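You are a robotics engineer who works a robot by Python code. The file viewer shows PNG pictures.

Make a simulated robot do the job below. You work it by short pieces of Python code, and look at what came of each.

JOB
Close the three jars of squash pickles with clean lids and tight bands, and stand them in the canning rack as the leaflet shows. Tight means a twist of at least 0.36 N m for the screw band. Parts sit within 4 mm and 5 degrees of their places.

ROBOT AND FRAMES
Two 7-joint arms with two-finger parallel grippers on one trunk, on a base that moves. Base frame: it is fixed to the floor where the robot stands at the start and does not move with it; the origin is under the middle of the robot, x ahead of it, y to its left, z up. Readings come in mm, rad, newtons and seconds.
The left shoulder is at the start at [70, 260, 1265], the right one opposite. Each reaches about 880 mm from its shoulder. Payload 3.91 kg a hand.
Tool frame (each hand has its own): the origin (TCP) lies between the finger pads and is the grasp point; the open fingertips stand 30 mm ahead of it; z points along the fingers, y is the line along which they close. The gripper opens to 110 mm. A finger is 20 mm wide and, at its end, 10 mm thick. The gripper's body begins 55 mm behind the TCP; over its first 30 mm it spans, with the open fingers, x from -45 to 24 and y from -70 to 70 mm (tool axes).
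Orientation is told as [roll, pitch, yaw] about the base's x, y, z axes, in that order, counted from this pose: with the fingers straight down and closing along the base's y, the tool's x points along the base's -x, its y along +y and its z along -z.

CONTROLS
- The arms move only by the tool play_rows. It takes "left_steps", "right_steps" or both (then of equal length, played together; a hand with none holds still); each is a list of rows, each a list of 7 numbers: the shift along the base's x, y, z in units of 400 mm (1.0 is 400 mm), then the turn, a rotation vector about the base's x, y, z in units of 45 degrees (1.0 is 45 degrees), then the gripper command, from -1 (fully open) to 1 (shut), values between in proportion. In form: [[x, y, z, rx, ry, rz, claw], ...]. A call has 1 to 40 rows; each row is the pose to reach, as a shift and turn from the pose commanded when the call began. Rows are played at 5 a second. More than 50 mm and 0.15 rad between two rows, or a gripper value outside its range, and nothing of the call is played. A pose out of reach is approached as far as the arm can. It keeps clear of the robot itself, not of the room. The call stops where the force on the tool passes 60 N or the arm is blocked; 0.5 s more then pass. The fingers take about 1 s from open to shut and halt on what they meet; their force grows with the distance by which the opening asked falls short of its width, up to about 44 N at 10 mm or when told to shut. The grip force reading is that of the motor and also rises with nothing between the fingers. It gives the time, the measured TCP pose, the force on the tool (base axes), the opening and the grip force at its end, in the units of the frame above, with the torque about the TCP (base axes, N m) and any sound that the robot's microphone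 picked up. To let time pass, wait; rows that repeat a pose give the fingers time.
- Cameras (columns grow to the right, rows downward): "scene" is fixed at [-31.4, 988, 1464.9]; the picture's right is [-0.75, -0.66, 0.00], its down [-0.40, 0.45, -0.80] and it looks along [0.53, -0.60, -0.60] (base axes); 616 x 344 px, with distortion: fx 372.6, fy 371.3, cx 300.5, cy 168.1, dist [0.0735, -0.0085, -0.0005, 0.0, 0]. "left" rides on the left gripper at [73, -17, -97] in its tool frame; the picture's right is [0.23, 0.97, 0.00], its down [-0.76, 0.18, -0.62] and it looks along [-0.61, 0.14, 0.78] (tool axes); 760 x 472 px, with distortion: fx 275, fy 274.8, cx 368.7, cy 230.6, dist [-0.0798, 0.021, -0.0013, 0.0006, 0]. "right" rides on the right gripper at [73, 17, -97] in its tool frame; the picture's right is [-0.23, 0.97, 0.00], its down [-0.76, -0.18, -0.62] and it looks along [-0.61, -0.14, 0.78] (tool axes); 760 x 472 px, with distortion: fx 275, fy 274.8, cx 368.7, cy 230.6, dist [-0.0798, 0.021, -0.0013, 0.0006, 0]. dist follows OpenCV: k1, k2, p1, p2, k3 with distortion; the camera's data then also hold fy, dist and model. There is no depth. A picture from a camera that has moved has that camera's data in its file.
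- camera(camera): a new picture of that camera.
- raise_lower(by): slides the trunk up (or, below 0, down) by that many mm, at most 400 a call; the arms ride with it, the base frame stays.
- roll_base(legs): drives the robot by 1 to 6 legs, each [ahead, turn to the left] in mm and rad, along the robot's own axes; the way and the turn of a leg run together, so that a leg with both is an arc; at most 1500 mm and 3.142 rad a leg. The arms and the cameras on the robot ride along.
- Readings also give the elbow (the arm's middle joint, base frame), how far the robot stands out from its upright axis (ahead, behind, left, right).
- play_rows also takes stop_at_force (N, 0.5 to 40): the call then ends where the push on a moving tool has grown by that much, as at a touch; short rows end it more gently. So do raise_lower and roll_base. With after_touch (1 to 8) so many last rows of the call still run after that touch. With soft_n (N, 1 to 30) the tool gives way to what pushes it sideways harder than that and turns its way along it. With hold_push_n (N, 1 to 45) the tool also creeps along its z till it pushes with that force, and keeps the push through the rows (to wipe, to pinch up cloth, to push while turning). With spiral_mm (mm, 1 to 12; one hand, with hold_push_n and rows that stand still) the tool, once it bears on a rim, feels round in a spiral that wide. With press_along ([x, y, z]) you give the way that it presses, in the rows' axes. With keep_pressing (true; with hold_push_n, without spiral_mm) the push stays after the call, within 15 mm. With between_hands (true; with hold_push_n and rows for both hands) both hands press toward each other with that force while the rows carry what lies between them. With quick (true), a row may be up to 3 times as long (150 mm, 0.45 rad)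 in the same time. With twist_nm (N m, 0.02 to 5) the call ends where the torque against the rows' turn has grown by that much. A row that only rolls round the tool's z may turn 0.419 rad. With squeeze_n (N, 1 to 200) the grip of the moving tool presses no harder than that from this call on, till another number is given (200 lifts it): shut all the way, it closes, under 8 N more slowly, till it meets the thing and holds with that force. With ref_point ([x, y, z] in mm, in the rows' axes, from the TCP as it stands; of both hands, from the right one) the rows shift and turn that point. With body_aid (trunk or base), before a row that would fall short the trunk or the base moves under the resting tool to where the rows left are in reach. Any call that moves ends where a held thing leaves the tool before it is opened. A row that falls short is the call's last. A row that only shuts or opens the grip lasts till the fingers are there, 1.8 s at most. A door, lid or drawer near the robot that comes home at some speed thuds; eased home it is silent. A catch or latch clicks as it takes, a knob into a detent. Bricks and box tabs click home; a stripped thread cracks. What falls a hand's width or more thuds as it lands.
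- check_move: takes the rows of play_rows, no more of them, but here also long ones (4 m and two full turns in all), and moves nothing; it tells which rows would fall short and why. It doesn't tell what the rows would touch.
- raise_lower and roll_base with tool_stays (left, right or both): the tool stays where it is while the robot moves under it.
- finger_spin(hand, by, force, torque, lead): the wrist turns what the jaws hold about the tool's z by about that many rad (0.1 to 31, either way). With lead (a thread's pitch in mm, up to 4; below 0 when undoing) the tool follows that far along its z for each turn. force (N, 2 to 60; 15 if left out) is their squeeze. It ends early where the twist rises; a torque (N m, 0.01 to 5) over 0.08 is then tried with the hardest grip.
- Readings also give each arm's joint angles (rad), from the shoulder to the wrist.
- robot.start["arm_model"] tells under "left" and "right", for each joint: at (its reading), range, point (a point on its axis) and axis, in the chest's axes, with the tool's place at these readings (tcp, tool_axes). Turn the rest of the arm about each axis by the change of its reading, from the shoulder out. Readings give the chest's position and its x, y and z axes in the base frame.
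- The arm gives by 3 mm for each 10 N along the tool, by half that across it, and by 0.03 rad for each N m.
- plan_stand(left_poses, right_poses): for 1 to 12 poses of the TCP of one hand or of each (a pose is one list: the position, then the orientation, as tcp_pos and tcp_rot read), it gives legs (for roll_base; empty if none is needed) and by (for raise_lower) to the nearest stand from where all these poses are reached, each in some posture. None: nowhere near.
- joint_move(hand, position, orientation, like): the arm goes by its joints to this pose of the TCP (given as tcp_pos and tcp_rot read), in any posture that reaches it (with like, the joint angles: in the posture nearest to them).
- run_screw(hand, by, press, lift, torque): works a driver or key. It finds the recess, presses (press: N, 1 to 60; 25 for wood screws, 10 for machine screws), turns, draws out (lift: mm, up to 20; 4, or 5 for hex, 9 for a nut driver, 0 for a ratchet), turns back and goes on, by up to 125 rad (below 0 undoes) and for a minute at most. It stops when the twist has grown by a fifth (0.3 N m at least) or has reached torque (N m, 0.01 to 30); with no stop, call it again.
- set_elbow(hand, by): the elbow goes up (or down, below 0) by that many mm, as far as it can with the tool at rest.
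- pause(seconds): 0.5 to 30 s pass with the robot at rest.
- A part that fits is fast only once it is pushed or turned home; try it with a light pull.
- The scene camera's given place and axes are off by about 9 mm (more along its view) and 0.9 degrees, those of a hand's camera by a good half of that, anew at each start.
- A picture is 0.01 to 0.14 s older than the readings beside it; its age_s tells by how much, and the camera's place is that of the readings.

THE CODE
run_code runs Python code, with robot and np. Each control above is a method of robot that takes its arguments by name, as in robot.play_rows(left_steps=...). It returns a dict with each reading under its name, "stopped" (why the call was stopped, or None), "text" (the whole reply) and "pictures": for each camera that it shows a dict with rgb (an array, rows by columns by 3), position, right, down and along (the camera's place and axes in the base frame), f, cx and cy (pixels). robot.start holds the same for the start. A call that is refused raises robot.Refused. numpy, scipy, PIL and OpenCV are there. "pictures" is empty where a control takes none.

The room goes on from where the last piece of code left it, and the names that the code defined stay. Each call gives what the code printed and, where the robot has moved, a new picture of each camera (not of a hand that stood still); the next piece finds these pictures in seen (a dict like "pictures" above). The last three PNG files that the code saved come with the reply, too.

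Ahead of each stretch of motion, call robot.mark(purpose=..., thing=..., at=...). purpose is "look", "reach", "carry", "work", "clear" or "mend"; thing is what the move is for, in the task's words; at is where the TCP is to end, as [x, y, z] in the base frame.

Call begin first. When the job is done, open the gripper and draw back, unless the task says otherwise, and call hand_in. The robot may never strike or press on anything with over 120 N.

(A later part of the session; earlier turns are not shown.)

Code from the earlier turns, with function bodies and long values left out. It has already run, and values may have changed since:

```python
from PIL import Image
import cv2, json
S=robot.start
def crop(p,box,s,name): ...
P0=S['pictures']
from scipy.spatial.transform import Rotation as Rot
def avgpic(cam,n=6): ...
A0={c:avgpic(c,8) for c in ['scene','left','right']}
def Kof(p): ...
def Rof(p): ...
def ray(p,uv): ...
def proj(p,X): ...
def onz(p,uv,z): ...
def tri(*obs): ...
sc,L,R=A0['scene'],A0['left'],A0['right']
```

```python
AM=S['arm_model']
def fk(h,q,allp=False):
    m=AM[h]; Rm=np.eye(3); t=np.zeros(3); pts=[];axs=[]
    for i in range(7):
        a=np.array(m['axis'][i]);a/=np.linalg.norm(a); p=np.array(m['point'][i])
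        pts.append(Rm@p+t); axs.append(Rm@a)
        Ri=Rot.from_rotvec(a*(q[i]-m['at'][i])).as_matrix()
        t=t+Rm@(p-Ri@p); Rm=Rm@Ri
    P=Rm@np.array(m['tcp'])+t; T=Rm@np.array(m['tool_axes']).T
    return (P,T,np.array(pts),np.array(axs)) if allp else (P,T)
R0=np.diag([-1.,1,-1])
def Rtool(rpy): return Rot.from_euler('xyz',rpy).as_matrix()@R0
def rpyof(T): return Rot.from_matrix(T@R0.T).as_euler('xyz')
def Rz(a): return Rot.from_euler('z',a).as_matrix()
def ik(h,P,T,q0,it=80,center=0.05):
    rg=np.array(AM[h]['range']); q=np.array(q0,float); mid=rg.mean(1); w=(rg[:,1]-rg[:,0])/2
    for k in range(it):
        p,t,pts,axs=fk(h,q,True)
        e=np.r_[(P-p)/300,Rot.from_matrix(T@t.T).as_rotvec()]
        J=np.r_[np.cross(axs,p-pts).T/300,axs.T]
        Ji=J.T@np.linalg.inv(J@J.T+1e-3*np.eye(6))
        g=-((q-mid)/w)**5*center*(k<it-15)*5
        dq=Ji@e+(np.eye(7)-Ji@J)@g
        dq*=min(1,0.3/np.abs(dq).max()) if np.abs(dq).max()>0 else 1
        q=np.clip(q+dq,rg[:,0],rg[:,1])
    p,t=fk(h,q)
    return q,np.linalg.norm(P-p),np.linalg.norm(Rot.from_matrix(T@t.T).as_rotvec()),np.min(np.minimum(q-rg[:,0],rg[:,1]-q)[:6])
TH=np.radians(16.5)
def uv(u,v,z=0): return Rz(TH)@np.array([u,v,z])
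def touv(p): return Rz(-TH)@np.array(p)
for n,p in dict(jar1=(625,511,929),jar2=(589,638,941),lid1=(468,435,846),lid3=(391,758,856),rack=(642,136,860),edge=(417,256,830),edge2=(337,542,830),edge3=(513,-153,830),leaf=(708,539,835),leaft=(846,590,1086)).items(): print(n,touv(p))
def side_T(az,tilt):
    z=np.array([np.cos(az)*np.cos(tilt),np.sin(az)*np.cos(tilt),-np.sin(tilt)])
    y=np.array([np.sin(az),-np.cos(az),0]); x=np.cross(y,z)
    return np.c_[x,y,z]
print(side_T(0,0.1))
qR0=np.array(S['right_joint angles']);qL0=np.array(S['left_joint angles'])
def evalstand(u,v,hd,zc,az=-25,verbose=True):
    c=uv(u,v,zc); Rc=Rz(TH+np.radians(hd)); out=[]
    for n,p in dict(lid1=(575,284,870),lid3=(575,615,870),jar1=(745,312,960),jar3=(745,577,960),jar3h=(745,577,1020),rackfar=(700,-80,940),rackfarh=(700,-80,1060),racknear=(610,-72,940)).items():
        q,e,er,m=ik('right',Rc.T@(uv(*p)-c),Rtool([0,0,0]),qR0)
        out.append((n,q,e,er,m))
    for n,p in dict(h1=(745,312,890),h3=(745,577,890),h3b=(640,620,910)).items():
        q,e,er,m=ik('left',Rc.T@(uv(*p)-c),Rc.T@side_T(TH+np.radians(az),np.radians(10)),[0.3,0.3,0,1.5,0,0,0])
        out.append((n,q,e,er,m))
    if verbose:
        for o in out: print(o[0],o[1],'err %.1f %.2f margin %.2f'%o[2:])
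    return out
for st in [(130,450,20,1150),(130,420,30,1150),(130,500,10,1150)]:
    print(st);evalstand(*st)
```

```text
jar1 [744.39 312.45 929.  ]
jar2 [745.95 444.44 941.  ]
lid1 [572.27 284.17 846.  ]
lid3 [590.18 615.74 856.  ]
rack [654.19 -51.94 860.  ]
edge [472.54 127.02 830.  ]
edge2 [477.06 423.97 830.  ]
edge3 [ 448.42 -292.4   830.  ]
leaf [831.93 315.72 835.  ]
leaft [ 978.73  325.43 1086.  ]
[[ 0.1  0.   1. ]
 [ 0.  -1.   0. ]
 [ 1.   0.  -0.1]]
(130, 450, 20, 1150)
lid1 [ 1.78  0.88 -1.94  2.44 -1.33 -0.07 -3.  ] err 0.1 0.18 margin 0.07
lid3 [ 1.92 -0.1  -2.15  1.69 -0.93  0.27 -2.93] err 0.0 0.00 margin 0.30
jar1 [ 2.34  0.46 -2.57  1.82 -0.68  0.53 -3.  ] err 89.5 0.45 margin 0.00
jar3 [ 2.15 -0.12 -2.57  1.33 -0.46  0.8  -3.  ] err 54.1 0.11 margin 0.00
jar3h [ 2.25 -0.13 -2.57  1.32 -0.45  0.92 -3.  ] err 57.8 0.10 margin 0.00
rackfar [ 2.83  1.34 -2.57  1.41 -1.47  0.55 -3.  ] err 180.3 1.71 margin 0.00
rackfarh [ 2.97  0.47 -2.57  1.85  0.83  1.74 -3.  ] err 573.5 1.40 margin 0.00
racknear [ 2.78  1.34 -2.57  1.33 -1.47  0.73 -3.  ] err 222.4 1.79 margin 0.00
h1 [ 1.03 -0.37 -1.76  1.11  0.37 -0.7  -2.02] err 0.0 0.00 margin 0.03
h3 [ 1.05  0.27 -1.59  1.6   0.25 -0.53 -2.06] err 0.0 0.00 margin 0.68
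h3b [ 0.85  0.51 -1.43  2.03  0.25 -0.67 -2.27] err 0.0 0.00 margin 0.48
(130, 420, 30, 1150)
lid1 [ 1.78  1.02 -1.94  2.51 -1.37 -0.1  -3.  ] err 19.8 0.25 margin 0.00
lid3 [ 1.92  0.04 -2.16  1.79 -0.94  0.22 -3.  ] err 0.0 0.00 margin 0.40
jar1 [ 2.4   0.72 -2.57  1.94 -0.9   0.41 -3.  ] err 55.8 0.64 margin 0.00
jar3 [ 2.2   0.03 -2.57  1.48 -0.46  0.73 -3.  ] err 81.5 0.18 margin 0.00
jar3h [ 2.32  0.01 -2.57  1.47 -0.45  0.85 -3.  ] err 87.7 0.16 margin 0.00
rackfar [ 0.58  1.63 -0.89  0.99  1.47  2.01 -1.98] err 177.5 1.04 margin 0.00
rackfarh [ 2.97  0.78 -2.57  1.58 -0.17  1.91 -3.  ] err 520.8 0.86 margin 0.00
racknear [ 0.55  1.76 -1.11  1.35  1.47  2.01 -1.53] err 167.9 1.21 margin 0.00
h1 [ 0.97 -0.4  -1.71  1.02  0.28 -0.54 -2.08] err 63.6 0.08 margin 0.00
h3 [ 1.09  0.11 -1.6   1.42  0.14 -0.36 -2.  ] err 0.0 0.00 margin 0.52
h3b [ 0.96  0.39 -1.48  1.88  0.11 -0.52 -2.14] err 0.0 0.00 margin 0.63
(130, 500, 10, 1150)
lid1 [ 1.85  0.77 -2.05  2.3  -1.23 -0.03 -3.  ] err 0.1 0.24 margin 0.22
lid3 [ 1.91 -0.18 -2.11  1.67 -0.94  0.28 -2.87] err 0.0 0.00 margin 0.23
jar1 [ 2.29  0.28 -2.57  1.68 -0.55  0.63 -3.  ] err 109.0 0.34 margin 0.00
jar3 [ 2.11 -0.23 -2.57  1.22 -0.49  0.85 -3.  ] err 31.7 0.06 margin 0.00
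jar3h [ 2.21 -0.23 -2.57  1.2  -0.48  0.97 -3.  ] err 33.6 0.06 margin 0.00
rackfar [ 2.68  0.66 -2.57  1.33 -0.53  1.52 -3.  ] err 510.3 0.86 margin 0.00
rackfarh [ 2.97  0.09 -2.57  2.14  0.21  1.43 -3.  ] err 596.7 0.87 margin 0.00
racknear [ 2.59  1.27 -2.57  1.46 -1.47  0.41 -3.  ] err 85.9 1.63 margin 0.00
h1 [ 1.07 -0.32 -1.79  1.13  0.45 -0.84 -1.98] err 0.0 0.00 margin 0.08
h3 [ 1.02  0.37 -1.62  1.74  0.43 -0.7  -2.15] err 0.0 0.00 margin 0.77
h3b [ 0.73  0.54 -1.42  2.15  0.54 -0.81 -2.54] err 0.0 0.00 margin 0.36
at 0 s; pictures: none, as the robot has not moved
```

```python
import time
def rv(a,t):
    K=np.array([[0,-a[2],a[1]],[a[2],0,-a[0]],[-a[1],a[0],0]]); return np.eye(3)+np.sin(t)*K+(1-np.cos(t))*K@K
AX={h:[np.array(a)/np.linalg.norm(a) for a in AM[h]['axis']] for h in AM}; PT={h:np.array(AM[h]['point']) for h in AM}
def fk(h,q,allp=False):
    m=AM[h]; Rm=np.eye(3); t=np.zeros(3); pts=[];axs=[]
    for i in range(7):
        a=AX[h][i]; p=PT[h][i]
        pts.append(Rm@p+t); axs.append(Rm@a)
        Ri=rv(a,q[i]-m['at'][i])
        t=t+Rm@(p-Ri@p); Rm=Rm@Ri
    P=Rm@np.array(m['tcp'])+t; T=Rm@np.array(m['tool_axes']).T
    return (P,T,np.array(pts),np.array(axs)) if allp else (P,T)
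def ik(h,P,T,q0,it=60,center=0.05,free7=True):
    rg=np.array(AM[h]['range']).copy()
    if free7: rg[6]=[-50,50]
    q=np.array(q0,float); mid=rg.mean(1); w=(rg[:,1]-rg[:,0])/2
    for k in range(it):
        p,t,pts,axs=fk(h,q,True)
        e=np.r_[(P-p)/300,Rot.from_matrix(T@t.T).as_rotvec()]
        J=np.r_[np.cross(axs,p-pts).T/300,axs.T]
        g=-((q-mid)/w)**5*center*(k<it-12)*5
        act=np.ones(7)
        for _ in range(3):
            Ja=J*act
            Ji=Ja.T@np.linalg.inv(Ja@Ja.T+1e-3*np.eye(6))
            dq=Ji@e+(np.eye(7)-Ji@Ja)@(g*act)
            bad=((q<=rg[:,0]+1e-6)&(dq<0))|((q>=rg[:,1]-1e-6)&(dq>0))
            if not bad.any(): break
            act[bad]=0
        mx=np.abs(dq).max()
        if mx>0.3: dq*=0.3/mx
        q=np.clip(q+dq,rg[:,0],rg[:,1])
    p,t=fk(h,q)
    return q,np.linalg.norm(P-p),np.linalg.norm(Rot.from_matrix(T@t.T).as_rotvec()),np.min(np.minimum(q-rg[:,0],rg[:,1]-q)[:6])
t0=time.time()
for st in [(130,450,20,1150),(130,450,20,1265),(130,500,10,1200),(130,500,10,1300),(150,480,10,1265),(150,400,20,1265)]:
    print(st);evalstand(*st)
print(time.time()-t0)
```

```text
(130, 450, 20, 1150)
lid1 [ 1.85  0.85 -2.05  2.44 -1.26 -0.08 -3.19] err 0.0 0.00 margin 0.08
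lid3 [ 1.8  -0.04 -1.97  1.66 -1.14  0.19 -3.01] err 0.0 0.00 margin 0.32
jar1 [ 2.05  0.71 -2.12  1.75 -1.29  0.31 -3.72] err 0.0 0.00 margin 0.18
jar3 [ 1.93  0.02 -2.12  1.15 -1.22  0.55 -3.59] err 0.0 0.00 margin 0.25
jar3h [ 2.05 -0.01 -2.18  1.12 -1.23  0.69 -3.61] err 0.0 0.00 margin 0.24
rackfar [ 2.43  1.36 -2.57  1.33 -1.47  0.19 -4.81] err 29.7 0.01 margin 0.00
rackfarh [ 2.42  1.11 -2.57  1.1  -1.47  0.42 -4.87] err 105.0 0.09 margin 0.00
racknear [ 2.42  1.46 -2.57  1.53 -1.47  0.11 -4.68] err 97.5 0.05 margin 0.00
h1 [ 0.86 -0.38 -1.52  1.11  0.38 -0.61 -2.36] err 0.0 0.00 margin 0.02
h3 [ 0.78  0.22 -1.16  1.61  0.02 -0.5  -2.34] err 0.0 0.00 margin 0.62
h3b [ 0.57  0.41 -1.    2.03 -0.05 -0.66 -2.41] err 0.0 0.00 margin 0.48
(130, 450, 20, 1265)
lid1 [ 1.44  0.85 -1.97  2.23 -1.22 -0.37 -3.38] err 0.0 0.00 margin 0.25
lid3 [ 1.5  -0.06 -1.96  1.48 -1.18 -0.04 -3.17] err 0.0 0.00 margin 0.29
jar1 [ 1.73  0.73 -2.    1.7  -1.24  0.08 -3.76] err 0.0 0.00 margin 0.23
jar3 [ 1.68  0.03 -2.03  1.06 -1.22  0.31 -3.65] err 0.0 0.00 margin 0.25
jar3h [ 1.81  0.03 -2.07  1.13 -1.22  0.43 -3.6 ] err 0.0 0.00 margin 0.25
rackfar [ 1.44  1.49 -1.65  1.38 -1.36  0.03 -4.82] err 0.0 0.00 margin 0.10
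rackfarh [ 2.43  1.35 -2.57  1.32 -1.47  0.2  -4.82] err 32.7 0.01 margin 0.00
racknear [ 0.8   1.73 -1.18  1.79 -1.18  0.03 -4.62] err 0.0 0.00 margin 0.29
h1 [ 0.7  -0.4  -1.58  0.78  0.48 -0.29 -2.34] err 28.2 0.02 margin 0.00
h3 [ 0.66  0.16 -1.23  1.31  0.16 -0.21 -2.44] err 0.0 0.00 margin 0.56
h3b [ 0.45  0.39 -1.1   1.77  0.13 -0.35 -2.57] err 0.0 0.00 margin 0.74
(130, 500, 10, 1200)
lid1 [ 1.68  0.77 -2.01  2.23 -1.23 -0.16 -3.3 ] err 0.0 0.00 margin 0.24
lid3 [ 1.67 -0.13 -1.96  1.57 -1.16  0.1  -3.  ] err 0.0 0.00 margin 0.27
jar1 [ 1.88  0.56 -2.07  1.57 -1.24  0.26 -3.72] err 0.0 0.00 margin 0.22
jar3 [ 1.81 -0.13 -2.1   0.99 -1.22  0.5  -3.57] err 0.0 0.00 margin 0.25
jar3h [ 1.94 -0.14 -2.15  1.01 -1.21  0.64 -3.55] err 0.0 0.00 margin 0.25
rackfar [ 1.85  1.18 -2.05  1.11 -1.42  0.19 -4.79] err 0.0 0.00 margin 0.04
rackfarh [ 2.34  1.04 -2.57  1.11 -1.47  0.45 -4.8 ] err 1.4 0.00 margin 0.00
racknear [ 2.26  1.44 -2.36  1.58 -1.47  0.08 -4.6 ] err 0.0 0.00 margin 0.00
h1 [ 0.78 -0.36 -1.51  0.97  0.54 -0.55 -2.41] err 0.0 0.00 margin 0.04
h3 [ 0.61  0.27 -1.11  1.64  0.22 -0.51 -2.53] err 0.0 0.00 margin 0.67
h3b [ 0.34  0.41 -0.95  2.05  0.22 -0.64 -2.71] err 0.0 0.00 margin 0.46
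(130, 500, 10, 1300)
lid1 [ 1.35  0.77 -1.91  2.03 -1.19 -0.36 -3.49] err 0.0 0.00 margin 0.28
lid3 [ 1.39 -0.14 -1.94  1.37 -1.2  -0.1  -3.19] err 0.0 0.00 margin 0.26
jar1 [ 1.63  0.56 -1.97  1.47 -1.21  0.08 -3.8 ] err 0.0 0.00 margin 0.26
jar3 [ 1.58 -0.14 -2.02  0.83 -1.23  0.3  -3.69] err 0.0 0.00 margin 0.23
jar3h [ 1.72 -0.13 -2.07  0.95 -1.22  0.42 -3.6 ] err 0.0 0.00 margin 0.24
rackfar [ 1.46  1.16 -1.81  1.02 -1.26  0.14 -4.82] err 0.0 0.00 margin 0.21
rackfarh [ 1.93  1.17 -2.1   1.11 -1.46  0.21 -4.8 ] err 0.0 0.00 margin 0.01
racknear [ 1.34  1.43 -1.64  1.49 -1.26 -0.01 -4.65] err 0.0 0.00 margin 0.20
h1 [ 0.8  -0.4  -1.91  0.64  0.6  -0.47 -1.95] err 27.2 0.01 margin 0.00
h3 [ 0.54  0.21 -1.17  1.34  0.31 -0.23 -2.53] err 0.0 0.00 margin 0.61
h3b [ 0.28  0.4  -1.04  1.78  0.31 -0.34 -2.72] err 0.0 0.00 margin 0.73
(150, 480, 10, 1265)
lid1 [ 1.47  0.71 -1.99  2.17 -1.2  -0.33 -3.3 ] err 0.0 0.00 margin 0.26
lid3 [ 1.49 -0.2  -1.95  1.44 -1.2  -0.03 -3.07] err 0.0 0.00 margin 0.20
jar1 [ 1.73  0.55 -2.01  1.61 -1.21  0.12 -3.66] err 0.0 0.00 margin 0.26
jar3 [ 1.67 -0.16 -2.04  0.96 -1.22  0.35 -3.56] err 0.0 0.00 margin 0.24
jar3h [ 1.81 -0.15 -2.08  1.03 -1.21  0.47 -3.5 ] err 0.0 0.00 margin 0.25
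rackfar [ 1.6   1.25 -1.86  1.26 -1.32  0.09 -4.69] err 0.0 0.00 margin 0.14
rackfarh [ 2.2   1.2  -2.33  1.32 -1.47  0.25 -4.66] err 0.0 0.00 margin 0.00
racknear [ 1.43  1.5  -1.63  1.67 -1.37 -0.03 -4.54] err 0.0 0.00 margin 0.10
h1 [ 0.63 -0.34 -1.46  0.9   0.58 -0.37 -2.52] err 0.0 0.00 margin 0.06
h3 [ 0.51  0.29 -1.12  1.55  0.27 -0.34 -2.57] err 0.0 0.00 margin 0.70
h3b [ 0.24  0.47 -0.98  1.95  0.27 -0.43 -2.73] err 0.0 0.00 margin 0.56
(150, 400, 20, 1265)
lid1 [ 1.47  0.67 -2.02  2.25 -1.21 -0.38 -3.18] err 0.0 0.00 margin 0.26
lid3 [ 1.48 -0.2  -1.95  1.32 -1.2   0.   -3.18] err 0.0 0.00 margin 0.21
jar1 [ 1.74  0.63 -2.01  1.74 -1.22  0.08 -3.62] err 0.0 0.00 margin 0.25
jar3 [ 1.66 -0.11 -2.05  0.92 -1.23  0.36 -3.63] err 0.0 0.00 margin 0.24
jar3h [ 1.8  -0.11 -2.09  1.   -1.22  0.48 -3.58] err 0.0 0.00 margin 0.25
rackfar [ 1.41  1.51 -1.61  1.62 -1.37 -0.02 -4.6 ] err 0.0 0.00 margin 0.10
rackfarh [ 2.48  1.36 -2.57  1.59 -1.47  0.17 -4.57] err 38.3 0.01 margin 0.00
racknear [ 0.85  1.72 -1.21  1.99 -1.21 -0.05 -4.43] err 0.0 0.00 margin 0.26
h1 [ 0.61 -0.29 -1.43  1.01  0.42 -0.31 -2.54] err 0.0 0.00 margin 0.11
h3 [ 0.64  0.28 -1.19  1.42  0.12 -0.19 -2.43] err 0.0 0.00 margin 0.68
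h3b [ 0.42  0.52 -1.06  1.83  0.09 -0.3  -2.52] err 0.0 0.00 margin 0.68
4.767149925231934
at 0 s; pictures: none, as the robot has not moved
```

```python
def evalstand(u,v,hd,zc,az=-60,verbose=True):
    c=uv(u,v,zc); Rc=Rz(TH+np.radians(hd)); out=[]
    for n,p in dict(lid1=(575,284,870),lid3=(585,615,870),jar1=(745,312,960),jar3=(745,577,960),jar3h=(745,577,1010),rackfar=(700,-80,940),rackfarh=(700,-80,1020),racknear=(610,-72,1020)).items():
        q,e,er,m=ik('right',Rc.T@(uv(*p)-c),Rc.T@Rtool([0,0,TH]),qR0)
        out.append((n,q,e,er,m))
    for n,p in dict(h1=(735,325,890),h3=(735,590,890),h3b=(690,680,910)).items():
        q,e,er,m=ik('left',Rc.T@(uv(*p)-c),Rc.T@side_T(TH+np.radians(az),np.radians(10)),[0.6,0.3,-1.2,1.5,0,0,-2.3])
        out.append((n,q,e,er,m))
        if verbose: print('   pts',[touv(Rc@x+c).round().tolist() for x in fk('left',q,True)[2][3:6]])
    if verbose:
        for o in out: print(o[0],o[1],'err %.1f %.2f margin %.2f'%o[2:])
    return out
for st in [(100,450,5,1265,-60),(100,450,5,1265,-80),(100,480,0,1265,-45),(100,430,12,1240,-60)]:
    print(st);evalstand(*st)
crop(sc,(556,284,616,344),12,'a.png')
crop(sc,(280,0,410,140),7,'b.png')
```

```text
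(100, 450, 5, 1265, -60)
   pts [[433.0, 698.0, 1016.0], [597.0, 547.0, 946.0], [641.0, 487.0, 923.0]]
   pts [[387.0, 891.0, 1029.0], [590.0, 798.0, 957.0], [641.0, 752.0, 923.0]]
   pts [[335.0, 966.0, 1050.0], [542.0, 884.0, 979.0], [596.0, 842.0, 943.0]]
lid1 [ 1.5   0.5  -1.97  1.88 -1.18 -0.19 -3.27] err 0.0 0.00 margin 0.29
lid3 [ 1.31 -0.4  -1.63  0.75 -1.42 -0.2  -3.48] err 0.6 0.00 margin 0.00
jar1 [ 1.68  0.25 -2.02  1.15 -1.22  0.27 -3.69] err 0.0 0.00 margin 0.25
jar3 [ 1.72 -0.4  -2.57  0.73 -0.71  0.8  -3.16] err 22.2 0.07 margin 0.00
jar3h [ 1.82 -0.4  -2.57  0.77 -0.71  0.88 -3.13] err 19.7 0.06 margin 0.00
rackfar [ 1.61  0.91 -1.95  0.99 -1.29  0.21 -4.53] err 0.0 0.00 margin 0.18
rackfarh [ 1.85  0.91 -2.11  1.05 -1.37  0.3  -4.5 ] err 0.0 0.00 margin 0.10
racknear [ 1.97  1.18 -2.09  1.57 -1.43  0.15 -4.27] err 0.0 0.00 margin 0.04
h1 [ 0.82 -0.03 -1.26  0.93 -0.12  0.17 -2.4 ] err 0.0 0.00 margin 0.37
h3 [ 0.78  0.49 -1.13  1.2  -0.29  0.41 -2.38] err 0.0 0.00 margin 0.89
h3b [ 0.72  0.73 -1.09  1.39 -0.29  0.47 -2.33] err 0.0 0.00 margin 1.12
(100, 450, 5, 1265, -80)
   pts [[467.0, 645.0, 1073.0], [652.0, 550.0, 965.0], [703.0, 509.0, 923.0]]
   pts [[451.0, 845.0, 1078.0], [660.0, 803.0, 981.0], [703.0, 774.0, 923.0]]
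   pts [[402.0, 934.0, 1088.0], [616.0, 894.0, 1001.0], [658.0, 864.0, 943.0]]
lid1 [ 1.5   0.5  -1.97  1.88 -1.18 -0.19 -3.27] err 0.0 0.00 margin 0.29
lid3 [ 1.31 -0.4  -1.63  0.75 -1.42 -0.2  -3.48] err 0.6 0.00 margin 0.00
jar1 [ 1.68  0.25 -2.02  1.15 -1.22  0.27 -3.69] err 0.0 0.00 margin 0.25
jar3 [ 1.72 -0.4  -2.57  0.73 -0.71  0.8  -3.16] err 22.2 0.07 margin 0.00
jar3h [ 1.82 -0.4  -2.57  0.77 -0.71  0.88 -3.13] err 19.7 0.06 margin 0.00
rackfar [ 1.61  0.91 -1.95  0.99 -1.29  0.21 -4.53] err 0.0 0.00 margin 0.18
rackfarh [ 1.85  0.91 -2.11  1.05 -1.37  0.3  -4.5 ] err 0.0 0.00 margin 0.10
racknear [ 1.97  1.18 -2.09  1.57 -1.43  0.15 -4.27] err 0.0 0.00 margin 0.04
h1 [ 1.02 -0.18 -1.56  0.45 -0.15  0.77 -2.23] err 0.0 0.00 margin 0.22
h3 [ 1.02  0.35 -1.38  0.76 -0.51  0.95 -2.51] err 0.0 0.00 margin 0.72
h3b [ 0.97  0.62 -1.31  1.03 -0.57  0.94 -2.53] err 0.0 0.00 margin 0.89
(100, 480, 0, 1265, -45)
   pts [[424.0, 703.0, 986.0], [555.0, 518.0, 926.0], [603.0, 457.0, 923.0]]
   pts [[371.0, 917.0, 996.0], [549.0, 776.0, 937.0], [603.0, 722.0, 923.0]]
   pts [[321.0, 995.0, 1028.0], [502.0, 863.0, 960.0], [558.0, 812.0, 943.0]]
lid1 [ 1.51  0.46 -1.96  1.81 -1.17 -0.16 -3.38] err 0.0 0.00 margin 0.29
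lid3 [ 1.28 -0.4  -1.58  0.79 -1.44 -0.26 -3.53] err 4.1 0.01 margin 0.00
jar1 [ 1.67  0.15 -2.04  1.01 -1.23  0.32 -3.82] err 0.0 0.00 margin 0.24
jar3 [ 1.74 -0.4  -2.54  0.8  -0.8   0.84 -3.23] err 65.8 0.07 margin 0.00
jar3h [ 1.86 -0.4  -2.57  0.85 -0.6   0.85 -3.1 ] err 29.1 0.09 margin 0.00
rackfar [ 1.58  0.7  -2.02  0.66 -1.29  0.35 -4.7 ] err 0.0 0.00 margin 0.18
rackfarh [ 1.78  0.71 -2.16  0.76 -1.36  0.44 -4.67] err 0.0 0.00 margin 0.10
racknear [ 1.92  1.04 -2.1   1.4  -1.38  0.21 -4.38] err 0.0 0.00 margin 0.09
h1 [ 0.71 -0.02 -1.26  1.1   0.18 -0.18 -2.44] err 0.0 0.00 margin 0.38
h3 [ 0.59  0.56 -1.05  1.48 -0.02  0.   -2.35] err 0.0 0.00 margin 0.96
h3b [ 0.51  0.81 -1.01  1.67 -0.    0.06 -2.28] err 0.0 0.00 margin 0.84
(100, 430, 12, 1240, -60)
   pts [[418.0, 683.0, 1013.0], [595.0, 544.0, 948.0], [641.0, 487.0, 923.0]]
   pts [[375.0, 868.0, 1022.0], [589.0, 795.0, 960.0], [641.0, 752.0, 923.0]]
   pts [[322.0, 942.0, 1036.0], [542.0, 882.0, 981.0], [596.0, 842.0, 943.0]]
lid1 [ 1.57  0.61 -1.99  2.04 -1.19 -0.19 -3.11] err 0.0 0.00 margin 0.27
lid3 [ 1.52 -0.29 -1.95  1.07 -1.22  0.13 -3.11] err 0.0 0.00 margin 0.11
jar1 [ 1.76  0.41 -2.04  1.36 -1.22  0.25 -3.55] err 0.0 0.00 margin 0.24
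jar3 [ 1.68 -0.4  -2.57  0.51 -0.97  0.91 -3.34] err 2.9 0.01 margin 0.00
jar3h [ 1.78 -0.4  -2.57  0.55 -1.    0.99 -3.35] err 2.0 0.01 margin 0.00
rackfar [ 1.71  1.15 -1.96  1.23 -1.34  0.14 -4.42] err 0.0 0.00 margin 0.12
rackfarh [ 2.01  1.12 -2.15  1.25 -1.46  0.23 -4.41] err 0.0 0.00 margin 0.01
racknear [ 2.42  1.33 -2.48  1.72 -1.47  0.17 -4.19] err 0.0 0.00 margin 0.00
h1 [ 0.89 -0.13 -1.32  0.86 -0.17  0.21 -2.37] err 0.0 0.00 margin 0.27
h3 [ 0.89  0.37 -1.18  1.09 -0.38  0.47 -2.38] err 0.0 0.00 margin 0.78
h3b [ 0.86  0.61 -1.13  1.29 -0.41  0.52 -2.34] err 0.0 0.00 margin 1.02
at 0 s; pictures: a.png, b.png
```

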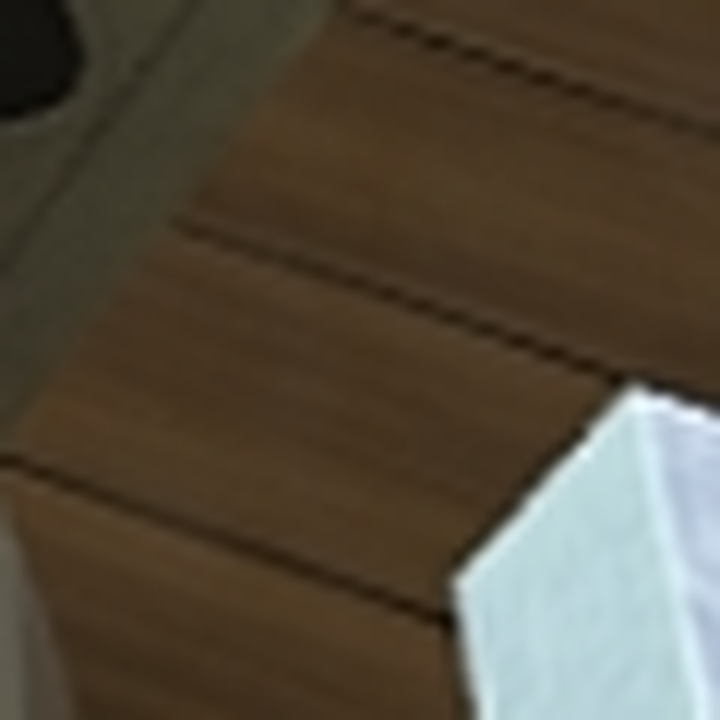

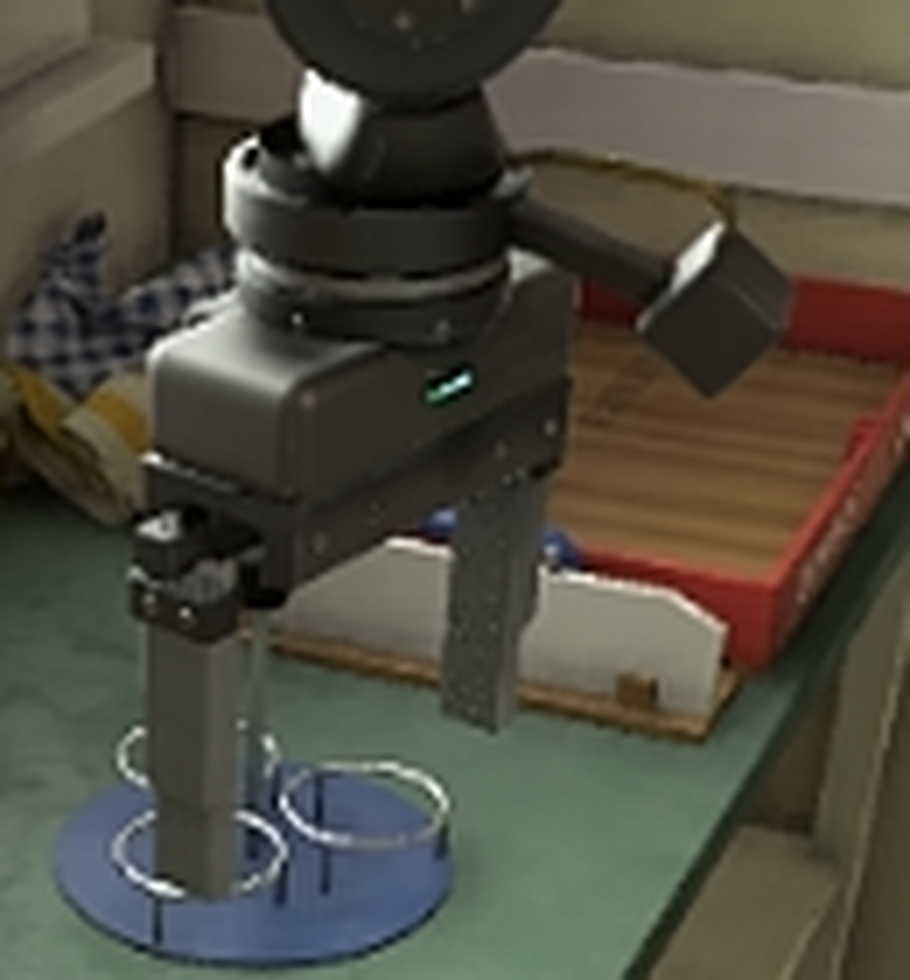

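```python
from scipy.interpolate import PchipInterpolator
ST=dict(S); LOG=[]; VIEWS=[]
CL={'left':-1.0,'right':-1.0}
def upd(r,show=True):
    for k,v in r.items():
        if k not in('pictures','text'): ST[k]=v
    LOG.append({k:v for k,v in r.items() if k!='pictures'})
    if show:
        print('t',r.get('clock'),'stopped:',r.get('stopped'))
        for h in('left','right'):
            if h+'_tcp_pos' in r: print(' ',h,r[h+'_tcp_pos'],r[h+'_tcp_rot'],'F',r[h+'_wrist_force'],'T',r[h+'_wrist_torque'],'w',r[h+'_gripper_width'],'g',r[h+'_grasp_force'],'q',np.array(r[h+'_joint angles']))
        ex=[l for l in r['text'].split('\n') if not l.startswith(('left_','right_','clock','trunk travel','chest axes','stands out'))]
        print('  ',' | '.join(ex))
    return r
def pose(h): return np.array(ST[h+'_tcp_pos'],float),Rtool(ST[h+'_tcp_rot'])
def claw(w): return float(np.clip(1-2*w/110,-1,1))
def torows(P0,T0,Ps,Ts,cs):
    rows=[];prev=np.zeros(3)
    for P,T,c in zip(Ps,Ts,cs):
        r=Rot.from_matrix(T@T0.T).as_rotvec(); n=np.linalg.norm(r)
        if n>1e-6:
            cands=[r/n*(n+2*np.pi*k) for k in(-1,0,1)]; r=min(cands,key=lambda x:np.linalg.norm(x-prev))
        prev=r
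        rows.append([*map(float,(P-P0)/400),*map(float,r/(np.pi/4)),float(np.clip(c,-1,1))])
    return rows
def TT(yaw,pitch=0.0):
    # yaw about z; pitch lifts the fingers from straight down toward the camera's side
    return Rz(yaw)@Rot.from_euler('y',pitch).as_matrix()@R0
def path(keys,v=36,w=0.135,n=None,ease=3):
    # keys: rows of [x,y,z,yaw,pitch,claw]; a smooth curve through them with eased ends
    K=np.array(keys,float)
    d=np.maximum(np.linalg.norm(np.diff(K[:,:3],axis=0),axis=1)/v,np.linalg.norm(np.diff(K[:,3:5],axis=0),axis=1)/w)
    s=np.r_[0,np.cumsum(np.maximum(d,1e-3)**0.75)]
    D=PchipInterpolator(s,K)(np.linspace(0,s[-1],800)) if len(K)>2 else K[0]+(K[1]-K[0])*np.linspace(0,1,800)[:,None]
    dl=np.maximum(np.linalg.norm(np.diff(D[:,:3],axis=0),axis=1)/v,np.linalg.norm(np.diff(D[:,3:5],axis=0),axis=1)/w)+1e-9
    l=np.r_[0,np.cumsum(dl)]
    def prof(n):
        i=np.arange(n); return np.minimum(1,np.minimum((i+1)/(ease+0.5),(n-i)/(ease+0.5)))
    if n is None:
        n=1
        while prof(n).sum()<l[-1]: n+=1
    t=np.cumsum(prof(n)); t=t/t[-1]*l[-1]
    return np.array([np.interp(t,l,D[:,j]) for j in range(6)]).T
def krows(h,Kp,start=None):
    P0,T0=pose(h) if start is None else start
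    return torows(P0,T0,Kp[:,:3],[TT(a,b) for a,b in Kp[:,3:5]],Kp[:,5])
P,T=pose('left')
Kp=path([[*P,0,0,-1],[335,420,1152,np.radians(-135),0,-1]])
rows=krows('left',Kp); print(len(rows))
print(robot.check_move(left_steps=rows)['text'])
```

```text
21
every row is in reach
at 0 s; pictures: scene
```

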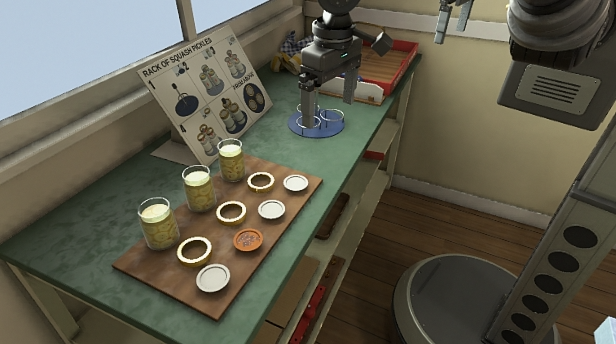

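```python
def snap(tag,cams=('left','right'),n=4):
    out={}
    for c in cams:
        p=avgpic(c,n); p['cam']=c; p['tag']=tag
        if c!='scene':
            p['tcp']=np.array(ST[c+'_tcp_pos']); p['rpy']=np.array(ST[c+'_tcp_rot']); p['w']=ST[c+'_gripper_width']
        VIEWS.append(p); out[c]=p
    return out
for c in A0:
    A0[c]['cam']=c;A0[c]['tag']='start'
    if c!='scene': A0[c]['tcp']=np.array(S[c+'_tcp_pos']);A0[c]['rpy']=np.array(S[c+'_tcp_rot']);A0[c]['w']=S[c+'_gripper_width']
    VIEWS.append(A0[c])
robot.mark(purpose='reach',thing='jars (left hand turns for the side grip)',at=[335,420,1152])
upd(robot.play_rows(left_steps=rows))
A1=snap('turn1',('left','scene','right'))
crop(A1['left'],(0,0,760,472),1.8,'a.png')
```

```text
t 4.6 stopped: None
  left [334.9, 421.0, 1149.6] [-0.001, -0.004, -2.358] F [0.1, -0.1, 0.0] T [-0.01, 0.02, 0.0] w 109.9 g 0.1 q [-0.18  2.27  0.24  2.39 -1.04  0.45  0.31]
  right [315.3, 33.8, 1180.3] [0.0, 0.0, 0.0] F [0.2, -0.2, 0.5] T [0.0, -0.02, -0.01] w 110.0 g 0.0 q [ 2.18 -0.07 -1.49  2.08 -1.27  0.53 -2.46]
   left joints allow a turn about the tool's z of: [3.316, -2.618] | robot x, y, heading: [3.5, -0.0, -0.001] | chest position: [-1.5, 0.4, 1265.7]
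at 5 s; pictures: scene, left, a.png
```

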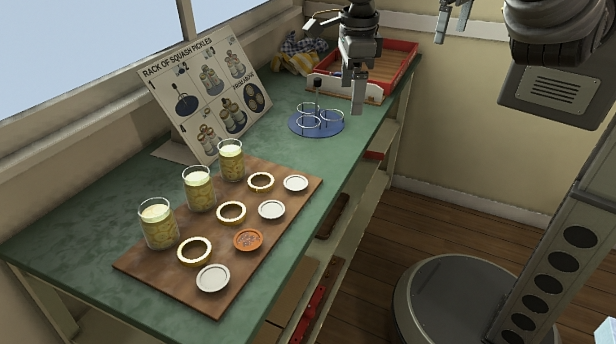

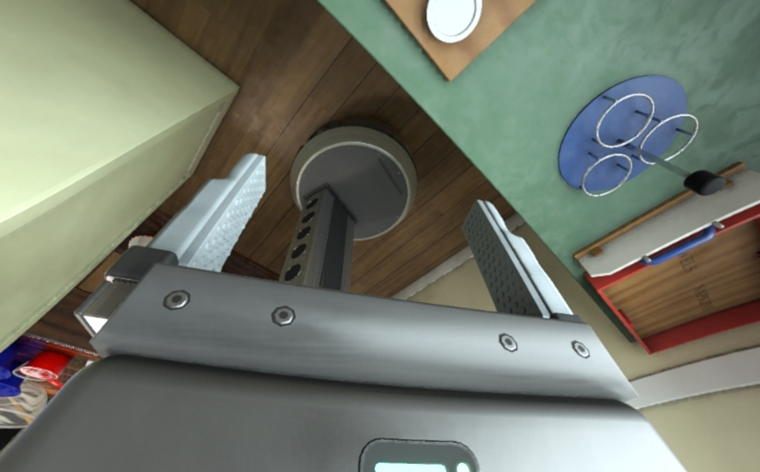

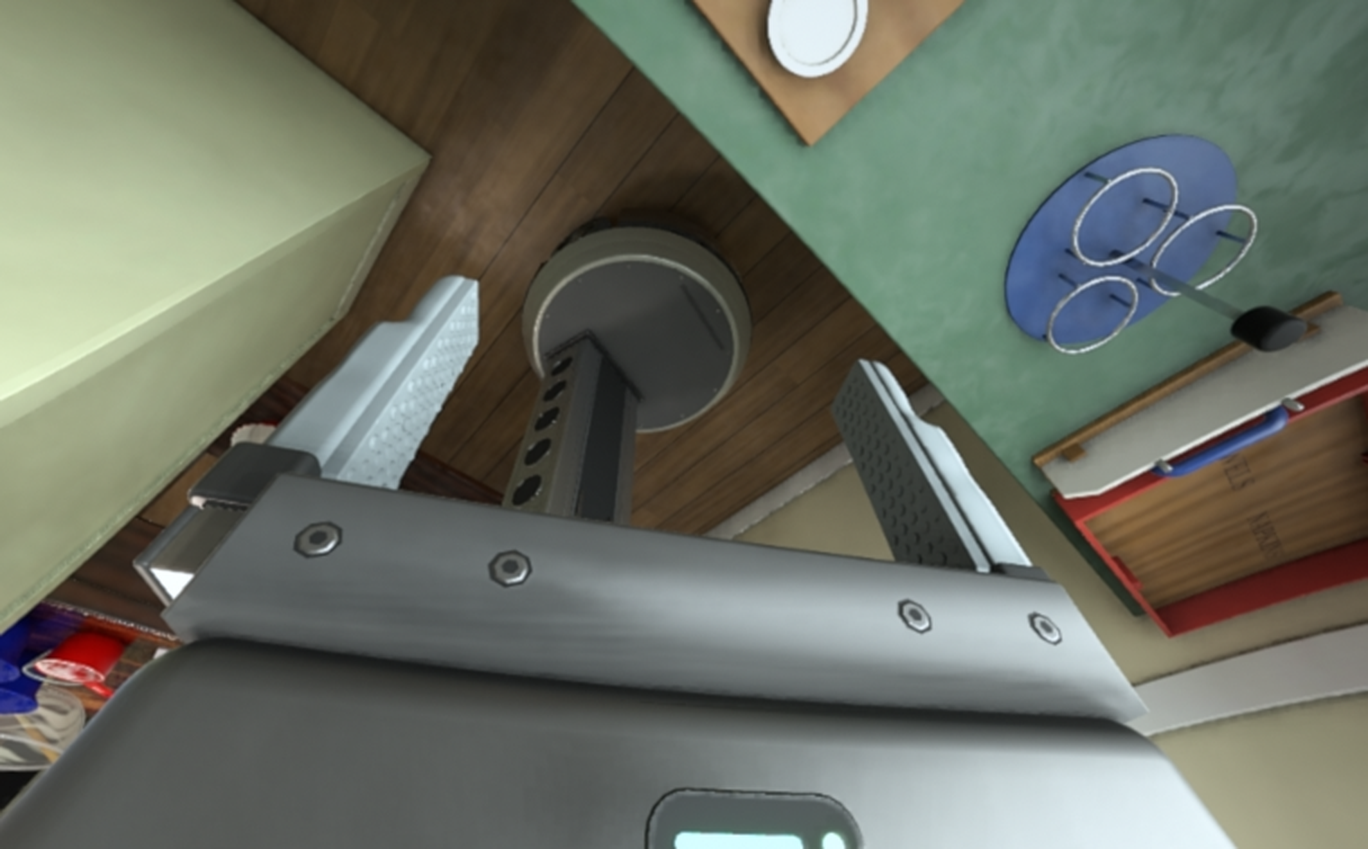

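```python
L1=A1['left'];sc1=A1['scene']
for p in [(239,88),(185,44),(131,0),(188,177),(215,132)]:
    X=onz(L1,p,0);print(p,X,touv(X))
X=onz(L1,(239,88),0)
for z in (600,700,800,900,1000): print(z,onz(sc1,(609,316),z),onz(sc1,(594,332),z),proj(L1,[X[0],X[1],z]))
print('base rim',[touv(onz(L1,p,z)) for p,z in [((291,175),200),((417,180),200),((355,126),200)]])
print('post knob',tri((sc1,(318,82.5)),(L1,(705,182))))
print('ring near',tri((sc1,(332,115)),(L1,(607.5,175)),(L,(124,205))))
print('ring left',tri((sc1,(308.5,122)),(L1,(625.5,120))))
print('ring far',tri((sc1,(308.5,108)),(L1,(669,139))))
print('lid1',tri((L,(316.5,168)),(L1,(454,15))))
print('board c',tri((L,(274,136)),(L1,(449,80))))
for p in [(319,0),(400,83),(480,170),(570,272)]: print('table edge',touv(onz(L1,p,825)))
crop(sc1,(260,0,400,150),7,'a.png')
crop(L1,(540,50,760,230),6,'b.png')
crop(L1,(0,0,320,440),2.5,'c.png')
```

```text
(239, 88) [-214.66  579.32    0.  ] [-41.29 616.43   0.  ]
(185, 44) [-274.    812.37    0.  ] [-31.99 856.74   0.  ]
(131, 0) [-324.95 1007.74    0.  ] [ -25.36 1058.53    0.  ]
(188, 177) [-768.44  434.92    0.  ] [-613.27  635.26    0.  ]
(215, 132) [-454.07  510.61    0.  ] [-290.35  618.55    0.  ]
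600 [-236.83   79.32  600.  ] [-218.92  151.57  600.  ] [149.18 140.03]
700 [-213.08  184.38  700.  ] [-197.24  248.28  700.  ] [121.19 156.7 ]
800 [-189.33  289.44  800.  ] [-175.56  344.99  800.  ] [ 85.01 178.18]
900 [-165.58  394.51  900.  ] [-153.88  441.7   900.  ] [ 35.08 206.85]
1000 [-141.82  499.57 1000.  ] [-132.2  538.4 1000. ] [-45.6  248.09]
base rim [array([-127.11,  248.52,  200.  ]), array([ 210.46, -169.2 ,  200.  ]), array([210.61, 175.96, 200.  ])]
post knob (array([ 596.67,  199.23, 1017.05]), [array([-0.6,  0. ]), array([-1.8,  1.5])])
ring near (array([584.2 , 136.09, 887.56]), [array([-0.1,  0.7]), array([-0.9,  1.9]), array([0.7, 1.7])])
ring left (array([609.29, 221.35, 892.14]), [array([-0., -0.]), array([-0.,  0.])])
ring far (array([651.66, 171.91, 905.76]), [array([-0.1, -0. ]), array([-0.2,  0.1])])
lid1 (array([459.68, 439.61, 861.45]), [array([-1.6, -0.1]), array([-1.1, -2.1])])
board c (array([430.93, 370.7 , 841.41]), [array([-0.1, -0. ]), array([-0. , -0.1])])
table edge [471.7  416.66 825.  ]
table edge [470.34 275.94 825.  ]
table edge [467.03  78.92 825.  ]
table edge [ 462.73 -304.2   825.  ]
at 5 s; pictures: a.png, b.png, c.png
```

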